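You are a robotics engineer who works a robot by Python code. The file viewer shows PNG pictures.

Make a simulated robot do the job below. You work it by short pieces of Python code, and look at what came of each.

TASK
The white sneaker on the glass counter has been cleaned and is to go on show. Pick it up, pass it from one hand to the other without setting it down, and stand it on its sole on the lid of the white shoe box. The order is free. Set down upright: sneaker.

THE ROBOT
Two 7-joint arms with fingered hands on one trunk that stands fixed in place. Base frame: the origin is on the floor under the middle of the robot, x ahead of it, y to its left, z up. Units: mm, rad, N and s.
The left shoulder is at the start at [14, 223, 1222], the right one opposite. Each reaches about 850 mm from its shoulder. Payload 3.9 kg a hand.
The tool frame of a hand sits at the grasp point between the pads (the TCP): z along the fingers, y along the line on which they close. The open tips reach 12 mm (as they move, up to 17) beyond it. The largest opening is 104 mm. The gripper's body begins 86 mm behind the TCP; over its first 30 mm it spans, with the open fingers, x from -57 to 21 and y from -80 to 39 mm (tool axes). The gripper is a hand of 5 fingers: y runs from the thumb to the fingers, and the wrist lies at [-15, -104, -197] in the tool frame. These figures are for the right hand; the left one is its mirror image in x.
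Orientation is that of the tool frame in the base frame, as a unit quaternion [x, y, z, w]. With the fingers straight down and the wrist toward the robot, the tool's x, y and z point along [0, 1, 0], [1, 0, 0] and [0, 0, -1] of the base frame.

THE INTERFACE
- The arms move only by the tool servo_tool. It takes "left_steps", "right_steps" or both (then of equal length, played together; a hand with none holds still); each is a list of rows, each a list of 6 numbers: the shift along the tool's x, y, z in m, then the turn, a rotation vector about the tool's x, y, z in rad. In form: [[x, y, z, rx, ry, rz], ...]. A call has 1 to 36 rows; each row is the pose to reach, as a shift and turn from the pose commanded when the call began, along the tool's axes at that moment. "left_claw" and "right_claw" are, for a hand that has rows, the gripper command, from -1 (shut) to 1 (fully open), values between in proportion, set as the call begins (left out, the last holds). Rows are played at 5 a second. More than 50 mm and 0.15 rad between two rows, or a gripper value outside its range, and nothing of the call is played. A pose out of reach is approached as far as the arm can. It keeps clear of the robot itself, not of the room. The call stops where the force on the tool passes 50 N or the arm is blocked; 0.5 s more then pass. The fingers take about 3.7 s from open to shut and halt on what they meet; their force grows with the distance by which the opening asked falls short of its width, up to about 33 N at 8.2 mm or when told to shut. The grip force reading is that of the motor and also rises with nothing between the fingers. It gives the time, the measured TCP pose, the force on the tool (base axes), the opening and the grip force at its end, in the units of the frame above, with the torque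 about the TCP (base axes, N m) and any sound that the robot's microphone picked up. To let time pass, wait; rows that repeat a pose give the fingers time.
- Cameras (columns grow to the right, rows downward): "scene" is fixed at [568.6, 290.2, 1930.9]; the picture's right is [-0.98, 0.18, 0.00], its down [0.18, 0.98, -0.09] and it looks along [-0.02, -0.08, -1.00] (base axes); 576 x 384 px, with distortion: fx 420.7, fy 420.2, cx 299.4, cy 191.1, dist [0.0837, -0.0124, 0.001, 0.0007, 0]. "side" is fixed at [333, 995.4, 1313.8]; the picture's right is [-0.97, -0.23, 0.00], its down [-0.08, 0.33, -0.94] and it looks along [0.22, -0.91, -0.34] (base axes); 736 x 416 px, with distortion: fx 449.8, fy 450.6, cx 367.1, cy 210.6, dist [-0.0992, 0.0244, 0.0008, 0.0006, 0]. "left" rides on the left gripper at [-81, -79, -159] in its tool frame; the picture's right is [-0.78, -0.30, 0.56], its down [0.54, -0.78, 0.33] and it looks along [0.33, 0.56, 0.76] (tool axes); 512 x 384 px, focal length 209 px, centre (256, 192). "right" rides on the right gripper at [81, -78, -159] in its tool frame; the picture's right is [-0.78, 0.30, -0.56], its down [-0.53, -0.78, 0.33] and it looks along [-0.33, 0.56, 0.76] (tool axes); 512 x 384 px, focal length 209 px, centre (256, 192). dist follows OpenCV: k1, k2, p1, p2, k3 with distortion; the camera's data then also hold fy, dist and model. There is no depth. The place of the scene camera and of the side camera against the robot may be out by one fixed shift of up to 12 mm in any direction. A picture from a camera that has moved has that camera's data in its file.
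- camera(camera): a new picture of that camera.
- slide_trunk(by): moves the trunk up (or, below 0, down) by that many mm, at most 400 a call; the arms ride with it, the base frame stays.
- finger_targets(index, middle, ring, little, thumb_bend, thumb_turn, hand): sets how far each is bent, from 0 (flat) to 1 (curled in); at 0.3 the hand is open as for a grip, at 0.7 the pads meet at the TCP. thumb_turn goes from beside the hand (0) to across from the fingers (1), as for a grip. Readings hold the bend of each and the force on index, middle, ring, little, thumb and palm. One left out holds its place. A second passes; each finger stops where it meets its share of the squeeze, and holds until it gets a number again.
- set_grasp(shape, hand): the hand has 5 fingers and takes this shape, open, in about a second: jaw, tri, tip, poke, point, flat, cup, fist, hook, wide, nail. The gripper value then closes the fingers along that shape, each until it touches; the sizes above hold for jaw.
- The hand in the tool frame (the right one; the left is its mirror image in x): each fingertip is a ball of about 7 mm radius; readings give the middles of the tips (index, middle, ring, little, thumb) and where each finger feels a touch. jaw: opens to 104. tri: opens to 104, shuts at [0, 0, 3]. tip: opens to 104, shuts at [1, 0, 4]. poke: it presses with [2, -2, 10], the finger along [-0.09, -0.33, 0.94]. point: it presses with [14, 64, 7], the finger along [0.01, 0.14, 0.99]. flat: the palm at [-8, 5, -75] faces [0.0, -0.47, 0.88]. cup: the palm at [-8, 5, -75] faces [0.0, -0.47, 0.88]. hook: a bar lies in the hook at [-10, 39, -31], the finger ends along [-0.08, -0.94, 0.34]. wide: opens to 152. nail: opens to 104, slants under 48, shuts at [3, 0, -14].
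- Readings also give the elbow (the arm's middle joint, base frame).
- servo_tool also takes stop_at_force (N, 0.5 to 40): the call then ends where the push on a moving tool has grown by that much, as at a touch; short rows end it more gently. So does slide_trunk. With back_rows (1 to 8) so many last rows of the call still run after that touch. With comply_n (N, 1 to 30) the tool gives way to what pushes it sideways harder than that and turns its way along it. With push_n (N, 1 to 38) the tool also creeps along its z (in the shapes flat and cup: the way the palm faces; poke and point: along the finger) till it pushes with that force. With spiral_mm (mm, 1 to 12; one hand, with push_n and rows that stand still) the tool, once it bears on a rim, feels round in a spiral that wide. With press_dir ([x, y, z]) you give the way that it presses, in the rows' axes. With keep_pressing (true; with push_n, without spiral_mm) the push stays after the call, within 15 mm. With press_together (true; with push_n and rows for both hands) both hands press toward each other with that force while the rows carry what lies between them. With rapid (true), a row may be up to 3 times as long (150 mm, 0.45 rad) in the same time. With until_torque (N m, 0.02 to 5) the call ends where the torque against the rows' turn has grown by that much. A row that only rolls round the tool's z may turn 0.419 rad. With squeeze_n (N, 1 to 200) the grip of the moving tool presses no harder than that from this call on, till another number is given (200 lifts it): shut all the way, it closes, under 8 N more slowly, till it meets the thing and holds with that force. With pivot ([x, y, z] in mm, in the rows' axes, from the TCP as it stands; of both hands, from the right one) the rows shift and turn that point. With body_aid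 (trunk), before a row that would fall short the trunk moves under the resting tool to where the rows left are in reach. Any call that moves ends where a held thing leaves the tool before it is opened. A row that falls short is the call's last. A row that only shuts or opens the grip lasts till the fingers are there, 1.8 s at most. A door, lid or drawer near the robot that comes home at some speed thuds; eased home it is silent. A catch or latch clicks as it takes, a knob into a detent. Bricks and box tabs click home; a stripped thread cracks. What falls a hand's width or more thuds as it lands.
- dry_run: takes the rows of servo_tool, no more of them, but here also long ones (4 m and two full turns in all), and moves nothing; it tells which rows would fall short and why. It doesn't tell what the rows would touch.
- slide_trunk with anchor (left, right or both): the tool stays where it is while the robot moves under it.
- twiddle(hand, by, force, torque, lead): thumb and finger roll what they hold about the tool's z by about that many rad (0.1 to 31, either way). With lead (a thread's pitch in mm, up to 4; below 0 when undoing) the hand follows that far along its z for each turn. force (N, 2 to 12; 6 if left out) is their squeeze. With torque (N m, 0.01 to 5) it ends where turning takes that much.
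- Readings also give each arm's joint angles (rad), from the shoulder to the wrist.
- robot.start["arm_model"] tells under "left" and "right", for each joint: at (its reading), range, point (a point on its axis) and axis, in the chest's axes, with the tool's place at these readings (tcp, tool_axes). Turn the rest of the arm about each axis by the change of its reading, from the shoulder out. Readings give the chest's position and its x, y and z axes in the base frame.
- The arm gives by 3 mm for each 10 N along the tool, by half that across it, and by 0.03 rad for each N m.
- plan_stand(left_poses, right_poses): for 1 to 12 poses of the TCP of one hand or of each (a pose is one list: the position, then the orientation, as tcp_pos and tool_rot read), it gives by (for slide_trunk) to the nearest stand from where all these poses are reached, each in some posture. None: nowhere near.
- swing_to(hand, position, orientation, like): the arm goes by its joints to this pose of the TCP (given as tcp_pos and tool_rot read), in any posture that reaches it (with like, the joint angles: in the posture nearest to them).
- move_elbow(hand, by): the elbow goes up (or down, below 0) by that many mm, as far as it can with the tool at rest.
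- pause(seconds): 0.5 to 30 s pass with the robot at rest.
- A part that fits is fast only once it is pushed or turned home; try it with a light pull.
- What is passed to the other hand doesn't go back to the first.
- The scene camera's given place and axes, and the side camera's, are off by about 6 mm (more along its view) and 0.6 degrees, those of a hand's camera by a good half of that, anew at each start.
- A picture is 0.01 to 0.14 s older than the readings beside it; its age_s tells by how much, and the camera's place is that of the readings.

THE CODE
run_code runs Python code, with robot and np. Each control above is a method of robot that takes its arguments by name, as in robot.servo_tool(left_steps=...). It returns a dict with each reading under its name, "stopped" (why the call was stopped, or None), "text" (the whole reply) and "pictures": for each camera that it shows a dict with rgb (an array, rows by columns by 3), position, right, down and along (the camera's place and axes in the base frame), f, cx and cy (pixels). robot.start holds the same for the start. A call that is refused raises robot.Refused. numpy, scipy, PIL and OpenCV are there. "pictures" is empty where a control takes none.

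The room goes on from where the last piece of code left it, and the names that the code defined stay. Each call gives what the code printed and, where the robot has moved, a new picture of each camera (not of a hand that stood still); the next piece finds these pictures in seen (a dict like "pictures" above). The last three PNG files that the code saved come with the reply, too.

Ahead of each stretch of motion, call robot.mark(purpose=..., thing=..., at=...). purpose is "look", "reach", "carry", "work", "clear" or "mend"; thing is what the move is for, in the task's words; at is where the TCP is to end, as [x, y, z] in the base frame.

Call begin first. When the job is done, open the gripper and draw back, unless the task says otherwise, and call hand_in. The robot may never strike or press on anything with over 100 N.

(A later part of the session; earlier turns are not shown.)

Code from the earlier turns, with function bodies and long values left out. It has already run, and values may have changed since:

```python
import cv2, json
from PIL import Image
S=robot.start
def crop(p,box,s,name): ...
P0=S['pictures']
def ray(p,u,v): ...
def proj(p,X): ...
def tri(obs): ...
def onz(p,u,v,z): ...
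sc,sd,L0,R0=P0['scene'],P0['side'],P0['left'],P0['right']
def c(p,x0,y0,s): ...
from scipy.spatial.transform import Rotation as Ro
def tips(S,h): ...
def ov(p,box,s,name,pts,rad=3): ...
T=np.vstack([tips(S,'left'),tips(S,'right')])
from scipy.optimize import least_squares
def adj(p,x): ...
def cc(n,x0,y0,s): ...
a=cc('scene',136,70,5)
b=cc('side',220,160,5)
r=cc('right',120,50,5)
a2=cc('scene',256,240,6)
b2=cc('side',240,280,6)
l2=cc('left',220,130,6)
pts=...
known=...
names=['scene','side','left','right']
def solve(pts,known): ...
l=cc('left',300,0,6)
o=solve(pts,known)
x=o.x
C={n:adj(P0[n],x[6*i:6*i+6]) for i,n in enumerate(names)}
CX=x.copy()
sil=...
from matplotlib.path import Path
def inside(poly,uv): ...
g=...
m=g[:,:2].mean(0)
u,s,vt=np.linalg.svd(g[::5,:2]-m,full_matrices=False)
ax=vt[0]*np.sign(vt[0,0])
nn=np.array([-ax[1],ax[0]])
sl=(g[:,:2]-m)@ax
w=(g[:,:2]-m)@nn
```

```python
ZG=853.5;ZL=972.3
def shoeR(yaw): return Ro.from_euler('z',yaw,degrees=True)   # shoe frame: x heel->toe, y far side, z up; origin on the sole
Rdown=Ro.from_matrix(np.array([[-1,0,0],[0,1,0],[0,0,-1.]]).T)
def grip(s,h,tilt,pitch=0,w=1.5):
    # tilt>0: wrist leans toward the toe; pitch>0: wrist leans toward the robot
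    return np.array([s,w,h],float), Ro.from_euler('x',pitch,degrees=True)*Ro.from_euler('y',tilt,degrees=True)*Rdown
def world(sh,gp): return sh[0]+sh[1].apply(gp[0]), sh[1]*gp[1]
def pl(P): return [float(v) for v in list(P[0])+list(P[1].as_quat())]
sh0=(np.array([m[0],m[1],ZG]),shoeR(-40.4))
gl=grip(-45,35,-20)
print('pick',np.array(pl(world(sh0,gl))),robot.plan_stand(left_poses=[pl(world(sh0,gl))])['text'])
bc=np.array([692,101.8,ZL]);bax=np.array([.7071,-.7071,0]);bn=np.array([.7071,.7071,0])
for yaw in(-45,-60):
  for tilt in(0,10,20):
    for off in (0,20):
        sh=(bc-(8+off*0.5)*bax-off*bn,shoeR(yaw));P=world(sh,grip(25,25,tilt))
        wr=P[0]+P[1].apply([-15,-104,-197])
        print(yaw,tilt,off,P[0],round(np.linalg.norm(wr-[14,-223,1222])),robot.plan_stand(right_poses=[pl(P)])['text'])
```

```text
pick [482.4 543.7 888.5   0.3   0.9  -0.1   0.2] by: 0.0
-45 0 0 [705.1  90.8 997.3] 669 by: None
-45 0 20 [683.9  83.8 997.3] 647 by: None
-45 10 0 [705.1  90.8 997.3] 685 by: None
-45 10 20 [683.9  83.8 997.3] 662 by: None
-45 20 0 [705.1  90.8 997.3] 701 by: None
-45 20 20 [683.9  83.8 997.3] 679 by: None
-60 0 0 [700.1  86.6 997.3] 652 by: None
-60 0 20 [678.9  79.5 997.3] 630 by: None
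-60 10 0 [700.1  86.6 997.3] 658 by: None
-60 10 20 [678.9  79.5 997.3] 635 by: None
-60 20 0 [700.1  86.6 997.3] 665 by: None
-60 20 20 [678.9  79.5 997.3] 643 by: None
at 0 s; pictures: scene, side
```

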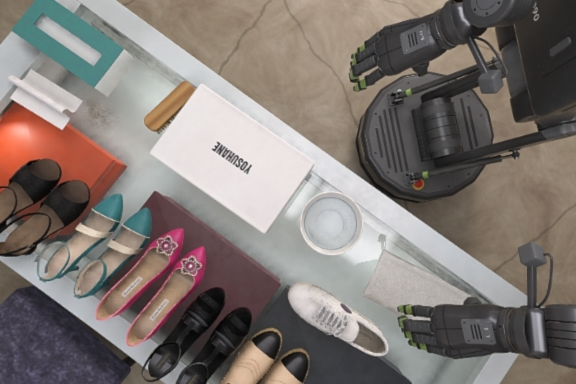

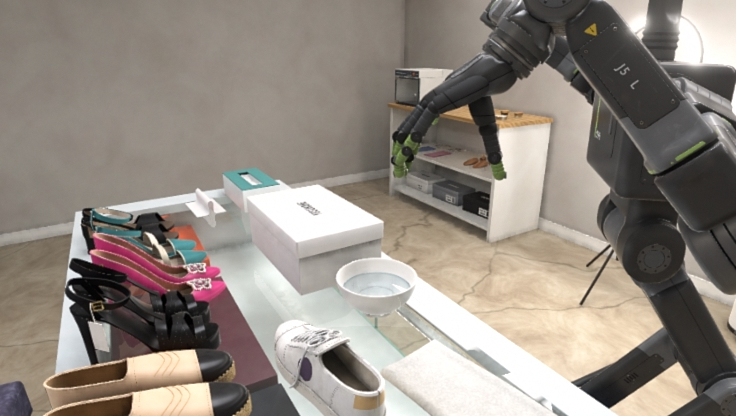

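```python
AM=S['arm_model'];CUR=S
def fk(h,q,st=None):
    st=st or CUR
    M=AM[h];R=np.eye(3);t=np.zeros(3);pp=[]
    for i in range(7):
        p=np.array(M['point'][i]);axx=np.array(M['axis'][i]);axx=axx/np.linalg.norm(axx)
        pp.append(R@p+t)
        Ri=cv2.Rodrigues(axx*(q[i]-M['at'][i]))[0]
        t=R@(p-Ri@p)+t;R=R@Ri
    A=np.array(st['chest axes']).T;c0=np.array(st['chest position'])
    return c0+A@(R@np.array(M['tcp'])+t),A@R@np.array(M['tool_axes']).T,c0+np.array(pp)@A.T
for h in('left','right'):
    p,R,pp=fk(h,S[h+'_joint angles']);print(p,R.round(2).tolist(),pp[[1,3,5]])
def ik(h,P,q0,st=None,wq=2.):
    lo,hi=np.array(AM[h]['range']).T;Rt=P[1].as_matrix()
    def f(q):
        p,R,_=fk(h,q,st)
        return np.r_[p-P[0],300*cv2.Rodrigues(R@Rt.T)[0].ravel(),wq*(q-q0)]
    o=least_squares(f,np.clip(q0,lo+.06,hi-.06),bounds=(lo+.05,hi-.05))
    return o.x,np.linalg.norm(o.fun[:6])
for yaw in(-45,-55):
  for pitch in (10,20,30):
   for tilt in(0,15):
    for off in (0,25):
        sh=(bc-(8+off*0.3)*bax-off*bn,shoeR(yaw));P=world(sh,grip(15,30,tilt,pitch))
        wr=P[0]+P[1].apply([-15,-104,-197])
        q,e=ik('right',P,np.array(S['right_joint angles']))
        print(yaw,pitch,tilt,off,P[0],round(np.linalg.norm(wr-[14,-223,1222])),robot.plan_stand(right_poses=[pl(P)])['text'],np.round(q,2).tolist(),round(e,1))
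```

```text
[ 363.6  451.4 1173.9] [[-0.0, 1.0, 0.0], [1.0, 0.0, 0.0], [0.0, 0.0, -1.0]] [[  13.3  223.4 1222.4]
 [  63.8  539.8 1151.2]
 [ 259.   466.1 1371. ]]
[ 366.    43.9 1172.4] [[-0.0, 1.0, -0.0], [1.0, 0.0, 0.0], [0.0, -0.0, -1.0]] [[  13.5 -222.7 1222.4]
 [ 284.4 -272.3 1401. ]
 [ 261.7   28.2 1369.7]]
-45 10 0 0 [ 698.    97.9 1002.3] 637 by: None [1.59, -0.0, -1.83, 0.81, -1.57, 0.53, -2.95] 41.7
-45 10 0 25 [ 675.    85.5 1002.3] 611 by: -200.0 [1.6, 0.06, -1.82, 0.9, -1.57, 0.55, -2.95] 26.9
-45 10 15 0 [ 698.    97.9 1002.3] 662 by: None [1.5, 0.08, -1.6, 0.88, -1.57, 0.6, -2.95] 73.9
-45 10 15 25 [ 675.    85.5 1002.3] 637 by: -200.0 [1.49, 0.14, -1.59, 0.96, -1.57, 0.62, -2.95] 60.2
-45 20 0 0 [ 698.    97.9 1002.3] 613 by: -200.0 [1.57, 0.05, -1.87, 0.86, -1.57, 0.33, -2.95] 25.0
-45 20 0 25 [ 675.    85.5 1002.3] 588 by: -200.0 [1.59, 0.12, -1.86, 0.96, -1.57, 0.34, -2.95] 11.1
-45 20 15 0 [ 698.    97.9 1002.3] 642 by: -300.0 [1.48, 0.14, -1.66, 0.95, -1.57, 0.38, -2.95] 65.5
-45 20 15 25 [ 675.    85.5 1002.3] 617 by: -200.0 [1.48, 0.2, -1.66, 1.04, -1.57, 0.39, -2.95] 53.0
-45 30 0 0 [ 698.    97.9 1002.3] 597 by: -300.0 [1.67, -0.02, -2.31, 0.79, -2.32, -0.14, -1.82] 0.1
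-45 30 0 25 [ 675.    85.5 1002.3] 572 by: -200.0 [1.64, 0.12, -2.1, 1.0, -2.31, 0.01, -2.05] 0.1
-45 30 15 0 [ 698.    97.9 1002.3] 628 by: -300.0 [1.54, -0.13, -2.46, 0.35, -2.51, -0.61, -1.35] 0.5
-45 30 15 25 [ 675.    85.5 1002.3] 603 by: -300.0 [1.64, 0.03, -2.35, 0.73, -2.44, -0.45, -1.56] 0.2
-55 10 0 0 [ 696.2   96.  1002.3] 624 by: -200.0 [1.56, -0.09, -1.76, 0.62, -1.57, 0.62, -2.95] 11.0
-55 10 0 25 [ 673.2   83.7 1002.3] 598 by: -200.0 [1.55, 0.0, -1.69, 0.78, -1.71, 0.66, -2.87] 0.1
-55 10 15 0 [ 696.2   96.  1002.3] 640 by: None [1.48, 0.03, -1.55, 0.74, -1.57, 0.63, -2.95] 37.1
-55 10 15 25 [ 673.2   83.7 1002.3] 614 by: -200.0 [1.47, 0.09, -1.54, 0.83, -1.57, 0.65, -2.95] 22.0
-55 20 0 0 [ 696.2   96.  1002.3] 599 by: -200.0 [1.54, 0.0, -1.78, 0.77, -1.78, 0.42, -2.76] 0.2
-55 20 0 25 [ 673.2   83.7 1002.3] 573 by: -200.0 [1.63, 0.09, -1.94, 0.99, -1.94, 0.38, -2.43] 0.1
-55 20 15 0 [ 696.2   96.  1002.3] 618 by: -200.0 [1.46, 0.09, -1.61, 0.83, -1.57, 0.42, -2.95] 26.3
-55 20 15 25 [ 673.2   83.7 1002.3] 592 by: -200.0 [1.45, 0.16, -1.6, 0.94, -1.57, 0.43, -2.95] 12.7
-55 30 0 0 [ 696.2   96.  1002.3] 581 by: -200.0 [1.55, 0.07, -1.92, 0.93, -2.46, 0.24, -1.98] 0.1
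-55 30 0 25 [ 673.2   83.7 1002.3] 555 by: -200.0 [1.54, 0.18, -1.84, 1.12, -2.62, 0.34, -1.9] 0.1
-55 30 15 0 [ 696.2   96.  1002.3] 602 by: -300.0 [1.64, -0.01, -2.32, 0.74, -2.31, -0.24, -1.61] 0.2
-55 30 15 25 [ 673.2   83.7 1002.3] 577 by: -300.0 [1.64, 0.13, -2.15, 0.96, -2.26, -0.11, -1.85] 0.1
at 0 s; pictures: scene, side
```

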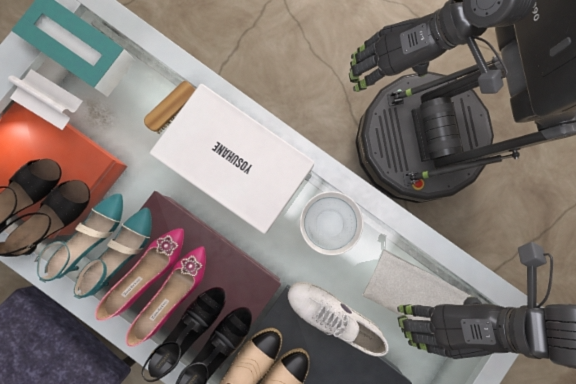

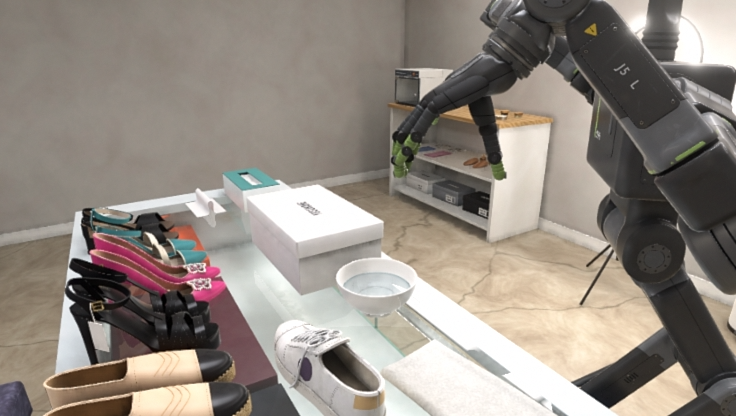

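```python
def pose(st,h): return np.array(st[h+'_tcp_pos'],float),Ro.from_quat(st[h+'_tool_rot'])
def row(P0_,P): return [float(v) for v in np.r_[P0_[1].inv().apply(P[0]-P0_[0])/1000,(P0_[1].inv()*P[1]).as_rotvec()]]
PR=pose(S,'right');PL=pose(S,'left')
for yaw,pitch,tilt,off in[(-55,20,0,25),(-65,15,0,25),(-65,15,10,25),(-70,10,10,30),(-60,30,0,25)]:
    sh=(bc-(8+off*0.3)*bax-off*bn,shoeR(yaw));P=world(sh,grip(15,30,tilt,pitch))
    print(yaw,pitch,tilt,off,robot.dry_run(right_steps=[row(PR,(P[0]+[0,0,60],P[1])),row(PR,P)])['text'])
P=world(sh0,gl)
print(robot.dry_run(left_steps=[row(PL,(P[0]+[0,0,120],P[1])),row(PL,P)])['text'])
```

```text
-55 20 0 25 every row is in reach
right fingertips at the last pose, as now bent (base frame): [[715.0, 119.0, 1021.0], [726.0, 106.0, 1020.0], [734.0, 91.0, 1024.0], [736.0, 74.0, 1041.0], [628.0, 51.0, 982.0]]
-65 15 0 25 every row is in reach
right fingertips at the last pose, as now bent (base frame): [[720.0, 110.0, 1016.0], [728.0, 95.0, 1015.0], [734.0, 80.0, 1019.0], [735.0, 63.0, 1037.0], [620.0, 57.0, 986.0]]
-65 15 10 25 every row is in reach
right fingertips at the last pose, as now bent (base frame): [[719.0, 111.0, 1017.0], [728.0, 96.0, 1013.0], [735.0, 81.0, 1014.0], [737.0, 62.0, 1029.0], [620.0, 57.0, 986.0]]
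-70 10 10 30 every row is in reach
right fingertips at the last pose, as now bent (base frame): [[717.0, 104.0, 1012.0], [724.0, 89.0, 1008.0], [730.0, 72.0, 1009.0], [732.0, 53.0, 1025.0], [611.0, 58.0, 991.0]]
-60 30 0 25 every row is in reach
right fingertips at the last pose, as now bent (base frame): [[714.0, 113.0, 1030.0], [723.0, 99.0, 1030.0], [730.0, 83.0, 1033.0], [728.0, 64.0, 1049.0], [629.0, 57.0, 972.0]]
every row is in reach
left fingertips at the last pose, as now bent (base frame): [[524.0, 582.0, 888.0], [513.0, 592.0, 882.0], [501.0, 604.0, 880.0], [483.0, 616.0, 892.0], [444.0, 496.0, 887.0]]
at 0 s; pictures: scene, side
```

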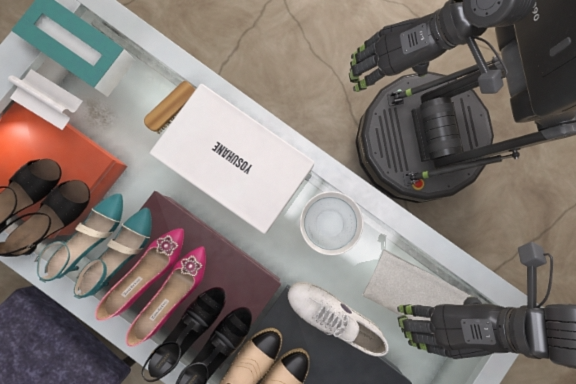

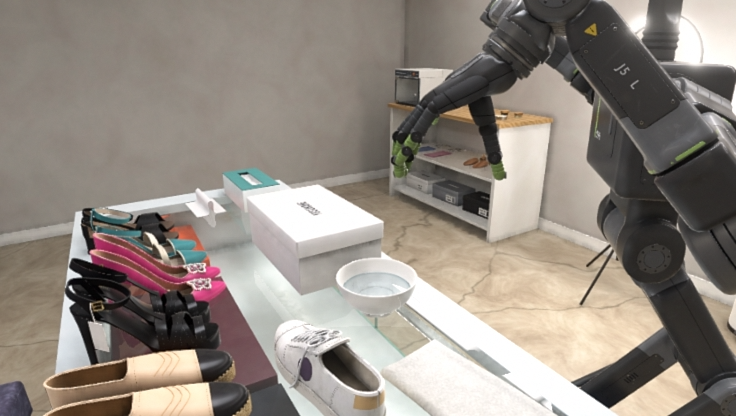

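```python
for s1,tilt in[(20,0),(20,10),(-35,-15)]:
 for yaw in(-45,-55,-62):
  for pitch in (0,8,15):
    out=[]
    for off in(0,20,35):
        sh=(bc-(8+off*0.3)*bax-off*bn,shoeR(yaw));P=world(sh,grip(s1,28,tilt,pitch))
        t=robot.dry_run(right_steps=[row(PR,(P[0]+[0,0,50],P[1])),row(PR,P)])['text']
        out.append('ok' if t.startswith('every') else '--')
        if not t.startswith('every'): last=t
    print(s1,tilt,yaw,pitch,out)
print(last)
```

```text
20 0 -45 0 ['--', '--', '--']
20 0 -45 8 ['--', '--', '--']
20 0 -45 15 ['--', '--', '--']
20 0 -55 0 ['--', '--', '--']
20 0 -55 8 ['--', 'ok', 'ok']
20 0 -55 15 ['ok', 'ok', 'ok']
20 0 -62 0 ['--', 'ok', 'ok']
20 0 -62 8 ['ok', 'ok', 'ok']
20 0 -62 15 ['ok', 'ok', 'ok']
20 10 -45 0 ['--', '--', '--']
20 10 -45 8 ['--', '--', '--']
20 10 -45 15 ['--', '--', '--']
20 10 -55 0 ['--', '--', '--']
20 10 -55 8 ['--', '--', '--']
20 10 -55 15 ['--', '--', 'ok']
20 10 -62 0 ['--', '--', 'ok']
20 10 -62 8 ['--', 'ok', 'ok']
20 10 -62 15 ['ok', 'ok', 'ok']
-35 -15 -45 0 ['--', '--', 'ok']
-35 -15 -45 8 ['ok', 'ok', 'ok']
-35 -15 -45 15 ['ok', 'ok', 'ok']
-35 -15 -55 0 ['--', 'ok', 'ok']
-35 -15 -55 8 ['ok', 'ok', 'ok']
-35 -15 -55 15 ['ok', 'ok', 'ok']
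-35 -15 -62 0 ['--', 'ok', 'ok']
-35 -15 -62 8 ['ok', 'ok', 'ok']
-35 -15 -62 15 ['ok', 'ok', 'ok']
right hand would fall short: row 1, 2 (row 1: joint 2 at its end (1 is at the shoulder); short by 21.0 mm and 0.035 rad; no clear posture reaches the last pose from here; it does with the tool turned by [0.244, -0.454, 0.14] rad about the base axes; with body_aid the robot looks for a place from which the rows are in reach)
right fingertips at the last pose, as now bent (base frame): [[720.0, 170.0, 997.0], [729.0, 155.0, 1001.0], [736.0, 142.0, 1009.0], [738.0, 132.0, 1031.0], [619.0, 110.0, 1000.0]]
at 0 s; pictures: scene, side
```

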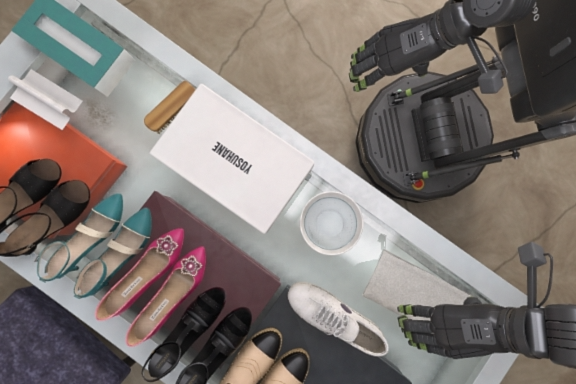

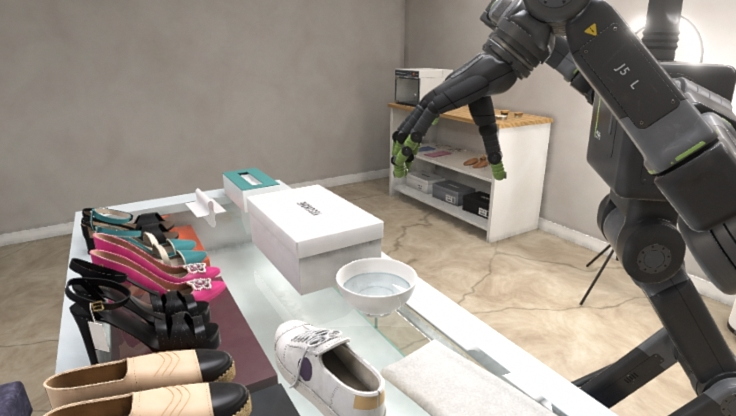

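```python
def tp(P,x): return P[0]+P[1].apply(np.array(x,float))
i1=ov(C['scene'],(440,225,576,375),5,None,tp(PL,[[-81,-79,-159],[15,-104,-197]]));i2=ov(C['scene'],(420,0,540,110),5,None,tp(PR,[[81,-78,-159],[-15,-104,-197]]))
im=Image.new('RGB',(1280,750));im.paste(i1,(0,0));im.paste(i2,(680,0));im.save('a.png')
ov(C['side'],(380,0,600,200),5,'b.png',tp(PL,[[-81,-79,-159],[15,-104,-197],[8,5,-75],[40,0,0],[40,0,-20],[40,0,-40],[40,0,-60],[40,20,-40],[40,30,-20]]))
for yaw in(-65,-78):
  shH=(np.array([610,130,1040.]),shoeR(yaw))
  for gL,gR in[((-55,42,-30,-8),(40,28,10,12)),((-50,42,-30,0),(35,28,10,12)),((-50,42,-30,-5),(30,28,5,12)),((-55,42,-35,-5),(45,28,15,12))]:
    A=world(shH,grip(*gL));B=world(shH,grip(*gR));G=world(sh0,grip(*gL))
    ls=[row(PL,G),row(PL,(G[0]+[0,0,180],G[1])),row(PL,A),row(PL,A),row(PL,A)]
    rs=[[0]*6,[0]*6,row(PR,(PR[0]+[60,-120,0],PR[1])),row(PR,(tp(B,[-40,0,-70]),B[1])),row(PR,B)]
    t=robot.dry_run(left_steps=ls,right_steps=rs)['text']
    print(yaw,gL,gR,round(np.linalg.norm(tp(A,[-81,-79,-159])-tp(B,[81,-78,-159]))),[x for x in t.split('\n') if 'fingertips' not in x])
```

```text
-65 (-55, 42, -30, -8) (40, 28, 10, 12) 93 ['every row is in reach']
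-65 (-50, 42, -30, 0) (35, 28, 10, 12) 68 ['every row is in reach']
-65 (-50, 42, -30, -5) (30, 28, 5, 12) 75 ['every row is in reach']
-65 (-55, 42, -35, -5) (45, 28, 15, 12) 109 ['every row is in reach']
-78 (-55, 42, -30, -8) (40, 28, 10, 12) 93 ['every row is in reach']
-78 (-50, 42, -30, 0) (35, 28, 10, 12) 68 ['every row is in reach']
-78 (-50, 42, -30, -5) (30, 28, 5, 12) 75 ['every row is in reach']
-78 (-55, 42, -35, -5) (45, 28, 15, 12) 109 ['every row is in reach']
at 0 s; pictures: scene, side, a.png, b.png
```

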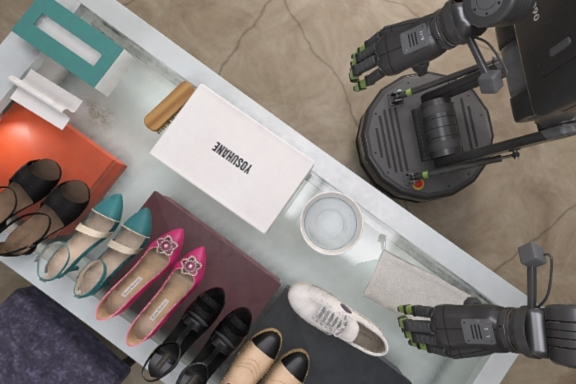

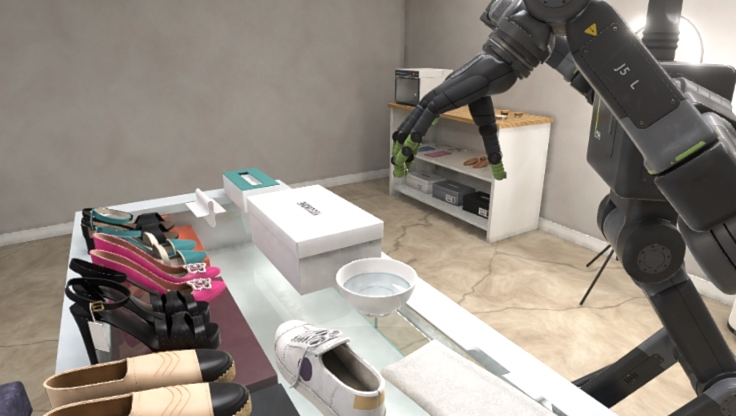

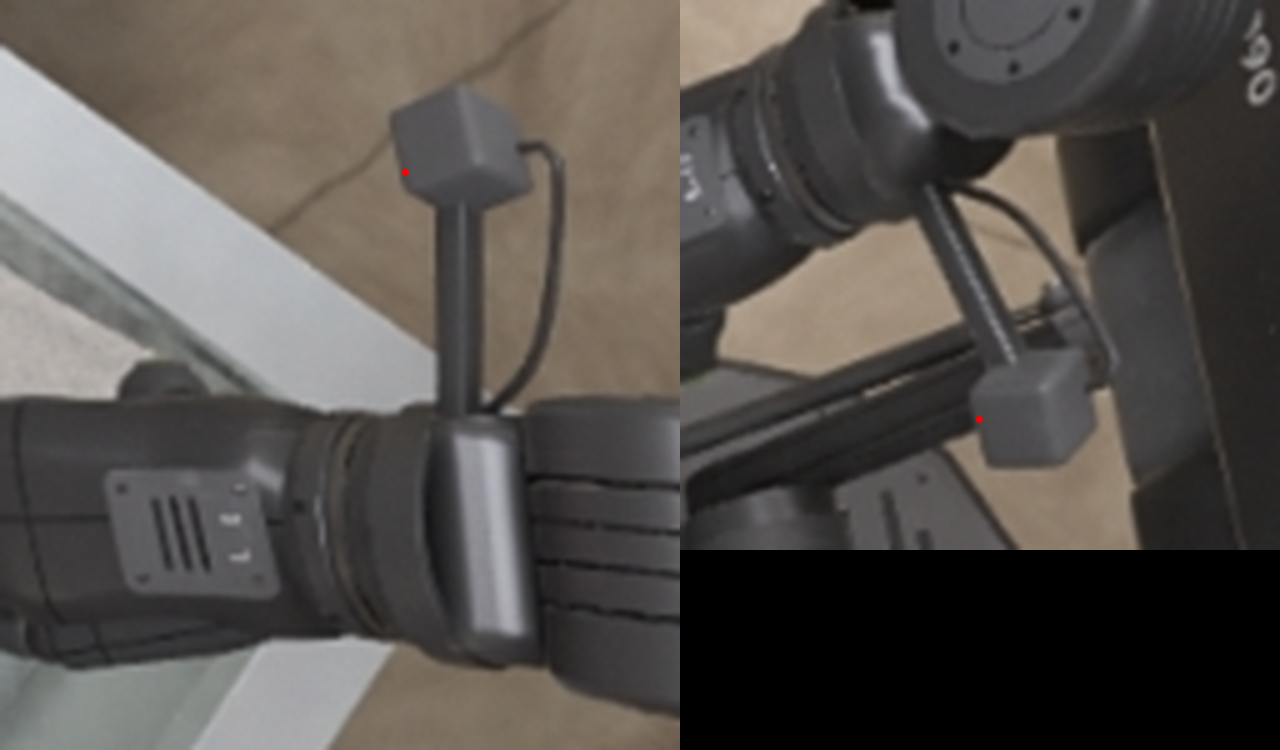

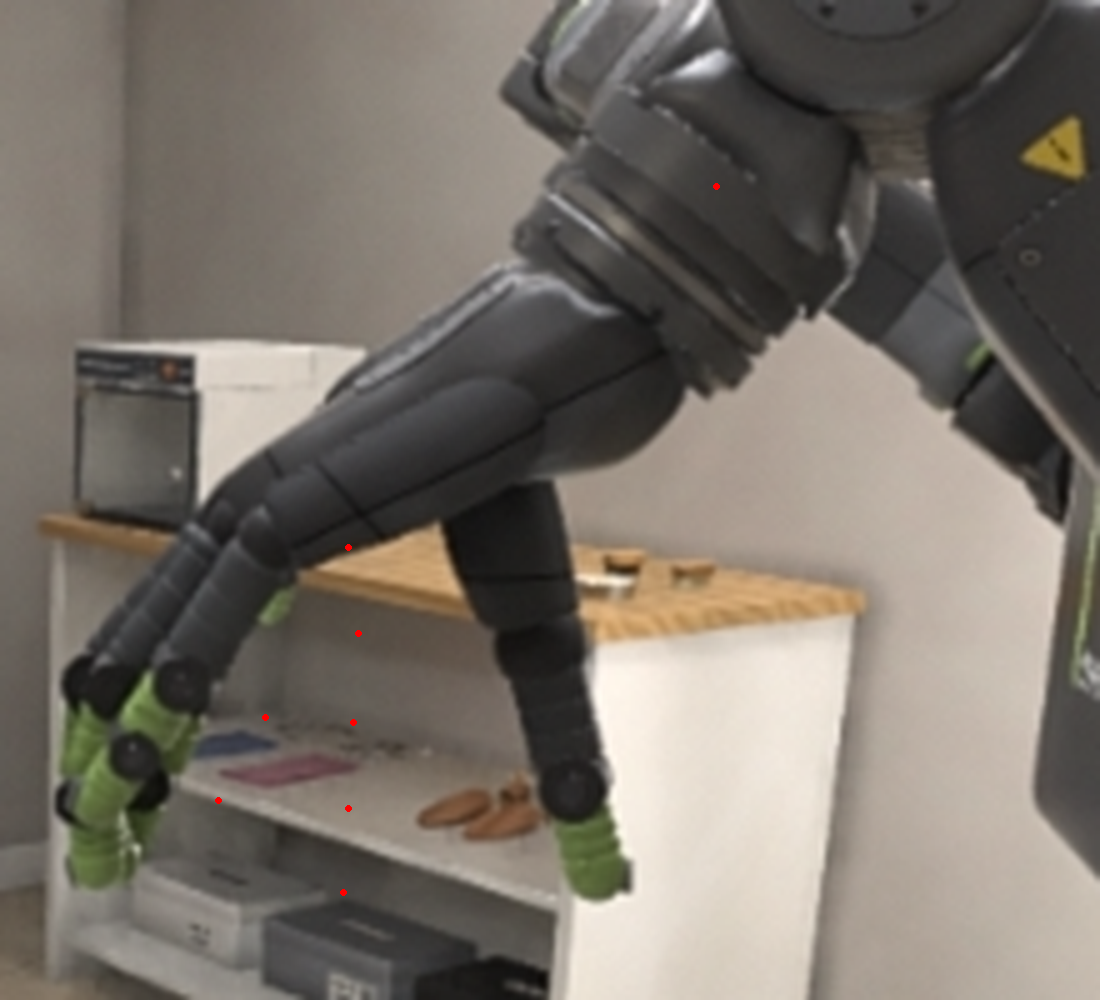

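```python
from scipy.interpolate import CubicSpline
def rows_for(Pc,wps,v=170.,wv=0.5,n=None,hold=0):
    W=np.array([[0]*6]+[row(Pc,p) for p in wps],float)
    d=np.maximum(np.linalg.norm(np.diff(W[:,:3],axis=0),axis=1)*1000/v,np.linalg.norm(np.diff(W[:,3:],axis=0),axis=1)/wv)+1e-6
    tt=np.r_[0,np.cumsum(d)]
    if n is None: n=max(3,int(np.ceil(tt[-1]*5*1.35)))
    cs=CubicSpline(tt/tt[-1],W,bc_type='natural')
    u=np.arange(1,n+1)/n; s=0.25*u+0.75*(3*u**2-2*u**3)
    R=cs(s).tolist()
    return R+[R[-1]]*hold
def show(r,h):
    print('stopped',r['stopped'],'clock',r['clock'],'chest',r['chest position'])
    for k in r:
        if k.startswith(h): print(' ',k,r[k])
    for k in r:
        if 'sound' in k: print(k,r[k])
gL=grip(-52,42,-33,0,w=-1.5)
G=world(sh0,gL)
up=sh0[1].apply([-0.25,0,0.97])
pre=(G[0]+85*up,G[1])
ls=rows_for(PL,[pre])
print(len(ls),robot.dry_run(left_steps=ls+[row(PL,G)])['text'])
robot.mark(purpose='reach',thing='white sneaker',at=[float(v) for v in G[0]])
CUR=robot.servo_tool(left_steps=ls,left_claw=1);show(CUR,'left');print(pre[0],pre[1].as_quat().round(3).tolist())
```

```text
14 every row is in reach
left fingertips at the last pose, as now bent (base frame): [[517.0, 584.0, 897.0], [507.0, 593.0, 887.0], [496.0, 605.0, 881.0], [476.0, 617.0, 889.0], [437.0, 498.0, 894.0]]
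stopped None clock 4.0 chest [-26.2, 2.9, 1222.1]
  left_tcp_pos [456.8, 557.3, 979.6]
  left_tool_rot [0.334, 0.899, -0.098, 0.266]
  left_wrist_force [-1.0, -1.4, 0.0]
  left_torque [0.02, -0.01, -0.07]
  left_grip_width 103.7
  left_finger_force 0.1
  left_shape jaw
  left_bend [0.3, 0.3, 0.3, 0.3, 0.3, 0.97]
  left_finger forces [0.1, 0.1, 0.0, 0.1, 0.0, 0.0]
  left_fingertips [[-6.2, 58.0, 3.3], [10.8, 58.8, 4.1], [28.2, 59.8, 0.0], [43.0, 56.2, -19.2], [0.2, -59.2, 2.3]]
  left_joint angles [0.122, 0.73, 0.557, 1.709, 0.738, -1.309, 0.709]
  left_elbow [58.6, 453.5, 988.2]
  left joints allow a turn about the tool's z of [2.094, -2.618]
[459.  559.7 978. ] [0.331, 0.9, -0.098, 0.267]
at 4 s; pictures: scene, left, side
```

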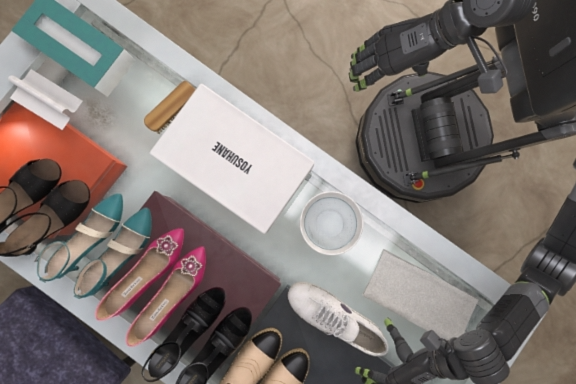

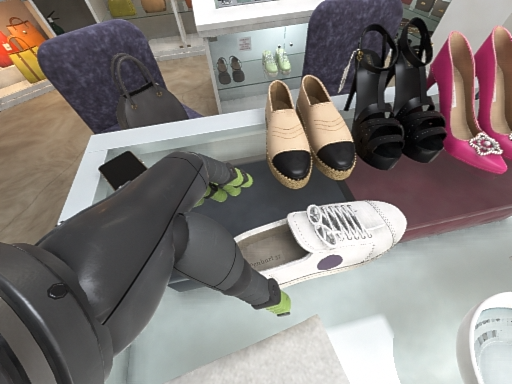

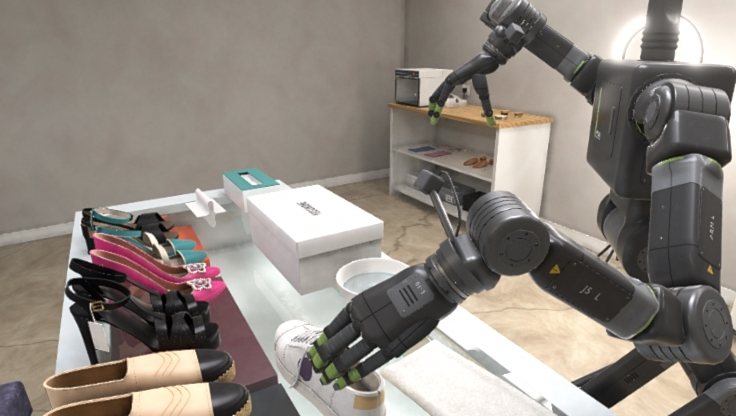

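```python
P1=dict(seen);S1=CUR
def fix(n,p,st=None):
    i=names.index(n);x=CX[6*i:6*i+6].copy()
    if n in('left','right'):
        B0=np.array([P0[n][k] for k in('right','down','along')]);B1=np.array([p[k] for k in('right','down','along')])
        M=B1.T@B0;x=np.r_[M@x[:3],M@x[3:]]
    return adj(p,x)
T1=tips(CUR,'left')
feat=np.array([[426.1,588.4,931.2],[495.6,484.4,906.9],[446.8,469.6,862.4]])
ov(fix('scene',P1['scene']),(270,260,450,384),6,'a.png',np.vstack([T1,feat]))
ov(fix('side',P1['side']),(260,290,440,416),6,'b.png',np.vstack([T1,feat]))
ov(fix('left',P1['left']),(200,150,420,340),5,'c.png',np.vstack([T1,feat]))
q,e=ik('left',G,np.array(CUR['left_joint angles']));print(q.round(2).tolist(),e,fk('left',q)[2][[3,4,5]])
print('edge',onz(C['scene'],510,283,ZG),onz(C['scene'],376,190,ZG))
print(sh0[1].inv().apply(T1-sh0[0]))
```

```text
[0.1, 0.62, 0.48, 1.58, 0.66, -1.1, 0.65] 0.005879693574396386 [[  54.8  419.9  962.6]
 [ 139.5  467.6  980.5]
 [ 316.1  544.3 1052.7]]
edge [ 90.  501.1 853.5] [363.3 223.6 853.5]
[[ -66.    53.2  126.8]
 [ -79.8   54.1  116.9]
 [ -96.6   55.2  110.9]
 [-119.5   51.7  118.9]
 [ -72.6  -63.9  124. ]]
at 4 s; pictures: a.png, b.png, c.png
```

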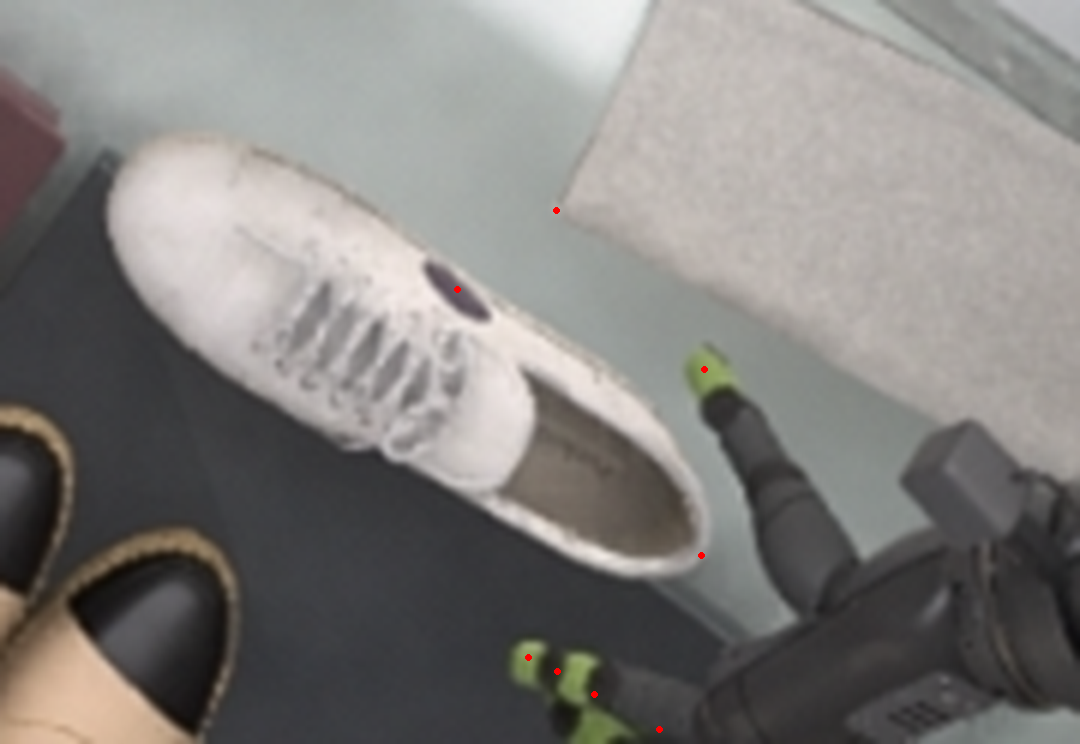

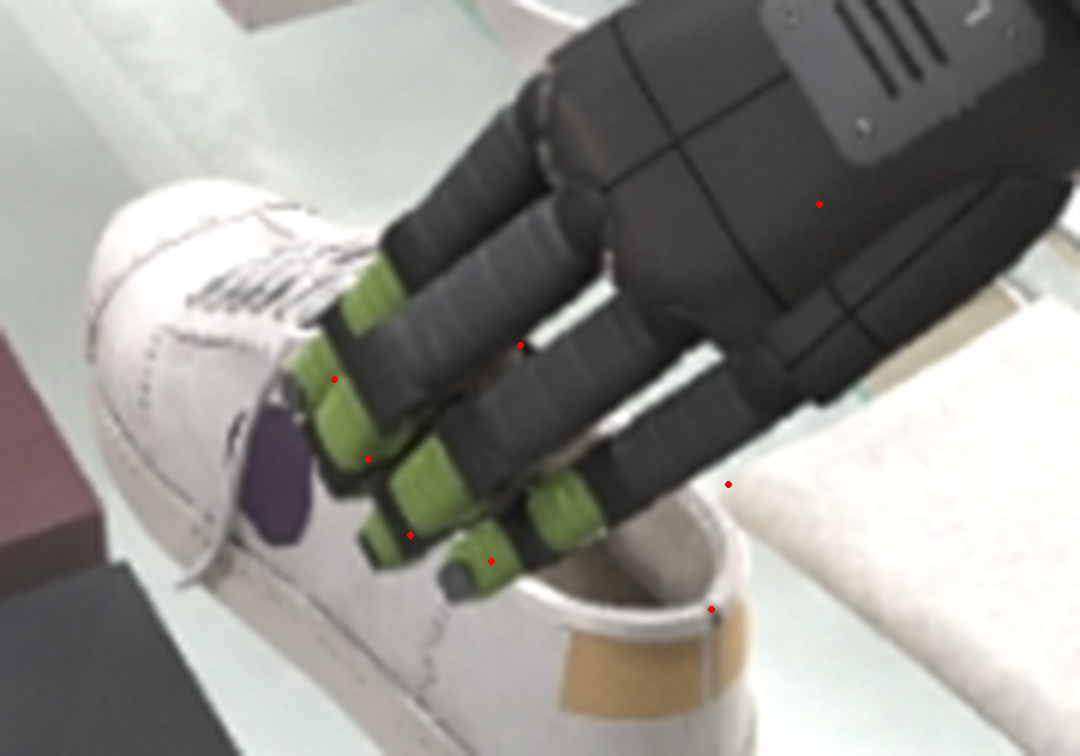

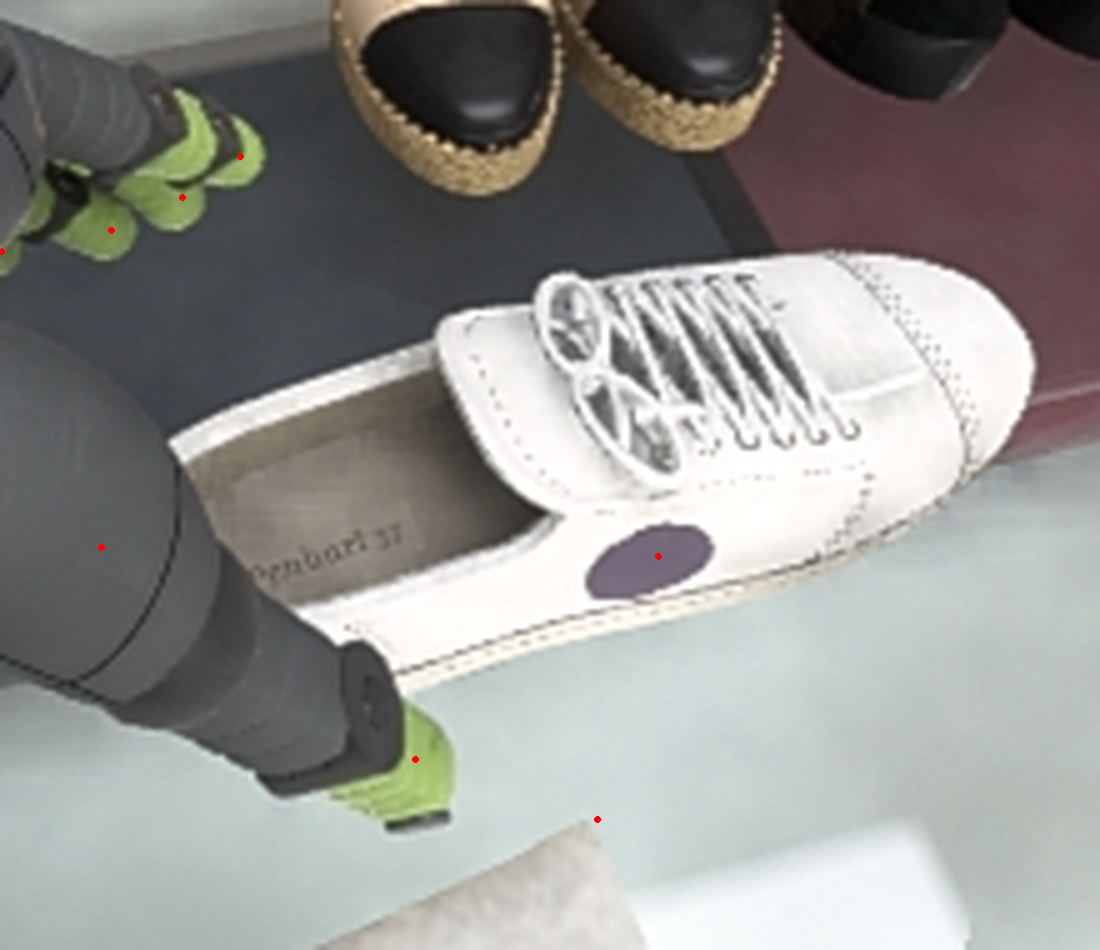

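```python
gL=grip(-51,41,-33,0,w=-0.5);G=world(sh0,gL)
CUR=robot.servo_tool(left_steps=rows_for(pose(CUR,'left'),[G],v=80));show(CUR,'left');print(G[0])
if CUR['stopped'] is None and np.linalg.norm(CUR['left_wrist_force'])<5 and max(CUR['left_finger forces'])<1:
    F0=np.array(CUR['left_wrist_force']);M0=np.array(CUR['left_torque'])
    CUR=robot.servo_tool(left_steps=[[0]*6]*2,left_claw=-1,squeeze_n=28);show(CUR,'left')
```

```text
stopped None clock 5.8 chest [-26.0, 2.8, 1222.1]
  left_tcp_pos [476.6, 544.9, 892.0]
  left_tool_rot [0.33, 0.901, -0.098, 0.266]
  left_wrist_force [-0.6, 0.5, 0.9]
  left_torque [-0.03, 0.03, 0.03]
  left_grip_width 103.7
  left_finger_force 0.1
  left_shape jaw
  left_bend [0.3, 0.3, 0.3, 0.3, 0.3, 0.97]
  left_finger forces [0.0, 0.0, 0.0, 0.1, 0.0, 0.0]
  left_fingertips [[-6.2, 58.0, 3.3], [10.8, 58.8, 4.1], [28.2, 59.8, 0.0], [43.0, 56.2, -19.2], [0.2, -59.2, 2.3]]
  left_joint angles [0.106, 0.613, 0.475, 1.583, 0.654, -1.107, 0.653]
  left_elbow [57.4, 421.5, 962.3]
  left joints allow a turn about the tool's z of [1.745, -2.269]
[476.6 546.1 894.5]
stopped None clock 8.3 chest [-25.8, 1.6, 1221.4]
  left_tcp_pos [476.4, 545.6, 894.8]
  left_tool_rot [0.333, 0.9, -0.098, 0.265]
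  left_wrist_force [-1.2, -1.3, 1.1]
  left_mean force [-0.47, -0.31, 0.15]
  left_torque [0.02, 0.0, -0.2]
  left_grip_width 51.1
  left_finger_force 28.2
  left_shape jaw
  left_bend [0.49, 0.49, 0.49, 0.54, 0.52, 1.0]
  left_finger forces [13.5, 8.3, 3.6, 0.0, 28.2, 0.1]
  left_fingertips [[-5.9, 35.0, 4.7], [11.0, 34.7, 4.4], [27.4, 35.1, -0.5], [42.2, 31.0, -12.2], [0.3, -36.8, 3.1]]
  left_touch [[-5.7, 31.6, 4.1], [10.8, 30.1, 3.6], [28.6, 30.9, 2.3], None, [0.6, -32.3, 3.1]]
  left_joint angles [0.105, 0.614, 0.475, 1.583, 0.656, -1.107, 0.649]
  left_elbow [57.4, 421.5, 962.3]
  left joints allow a turn about the tool's z of [1.745, -2.269]
at 8 s; pictures: scene, left, side
```

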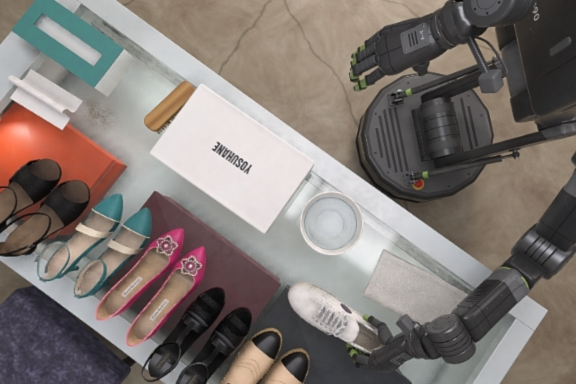

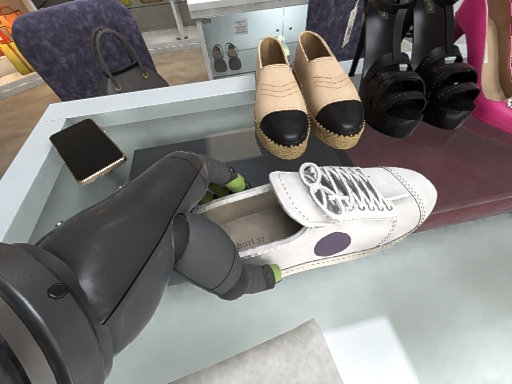

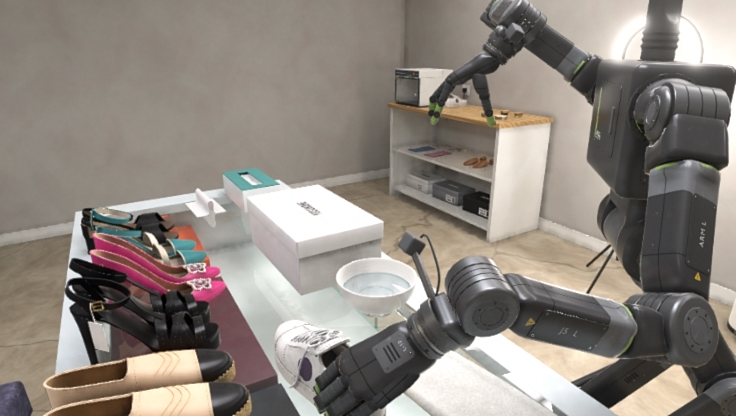

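```python
P2=dict(seen);S2=CUR
shH=(np.array([600,125,1040.]),shoeR(-70))
A=world(shH,gL)
robot.mark(purpose='carry',thing='white sneaker',at=[float(v) for v in A[0]])
Pc=pose(CUR,'left')
CUR=robot.servo_tool(left_steps=rows_for(Pc,[(G[0]+[0,-8,140],G[1])],v=110));show(CUR,'left')
p=robot.camera(camera='left')['pictures']['left']
im=np.hstack([P2['left']['rgb'][130:320,170:460],p['rgb'][130:320,170:460]]);Image.fromarray(im).resize((1160,380),Image.LANCZOS).save('a.png')
```

```text
stopped None clock 10.4 chest [-25.7, 3.9, 1221.4]
  left_tcp_pos [477.9, 540.0, 1033.9]
  left_tool_rot [0.328, 0.901, -0.1, 0.267]
  left_wrist_force [-0.6, -0.6, -4.0]
  left_torque [0.13, 0.14, -0.01]
  left_grip_width 50.2
  left_finger_force 28.0
  left_shape jaw
  left_bend [0.49, 0.49, 0.5, 0.54, 0.53, 1.0]
  left_finger forces [13.5, 8.7, 5.6, 1.0, 27.7, 0.1]
  left_fingertips [[-5.4, 35.2, 4.3], [12.3, 34.3, 4.0], [27.9, 34.7, 0.0], [41.8, 30.3, -12.2], [0.3, -36.8, 3.1]]
  left_touch [[-5.1, 30.7, 3.5], [12.1, 31.5, 4.8], [29.0, 31.2, 1.8], [44.0, 26.9, -9.3], [0.0, -31.6, 2.7]]
  left_joint angles [0.279, 0.784, 0.469, 1.74, 0.712, -1.445, 0.813]
  left_elbow [92.7, 463.0, 1008.7]
  left joints allow a turn about the tool's z of [2.443, -2.443]
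at 11 s; pictures: scene, left, side, a.png
```

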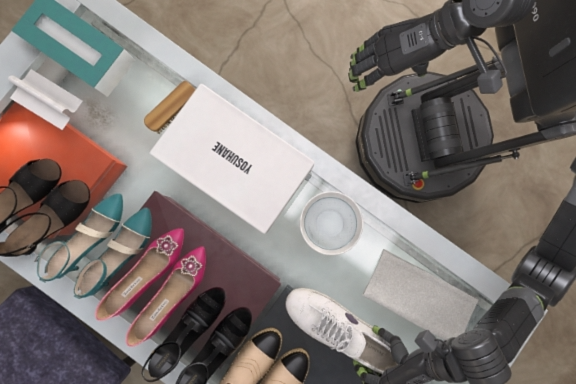

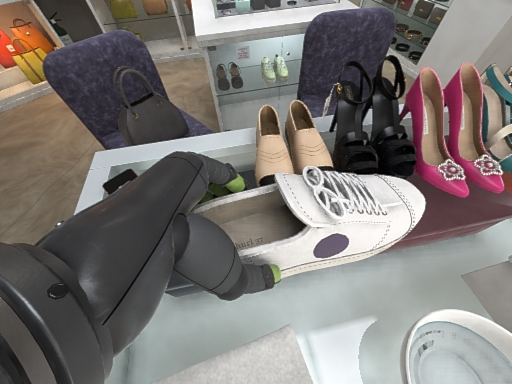

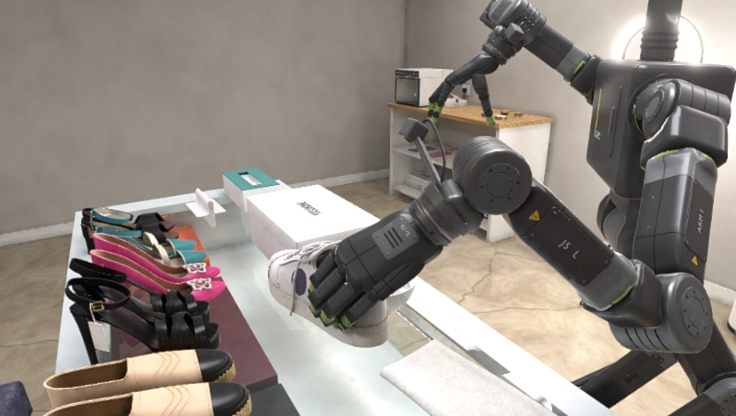

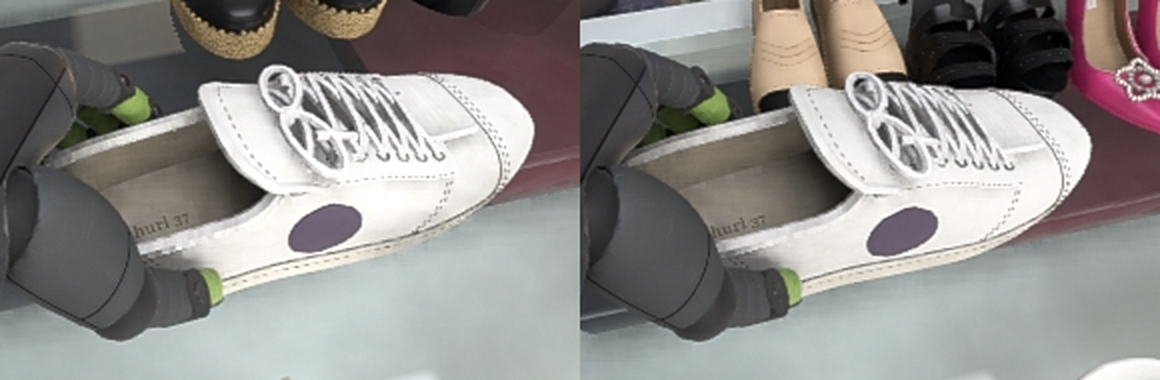

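```python
P3=dict(seen);S3=CUR
crop(P2['left'],(230,145,450,295),6,'a.png');crop(P3['left'],(230,145,450,295),6,'b.png');crop(P1['left'],(245,185,421,295),7,'c.png')
```

```text
at 11 s; pictures: a.png, b.png, c.png
```

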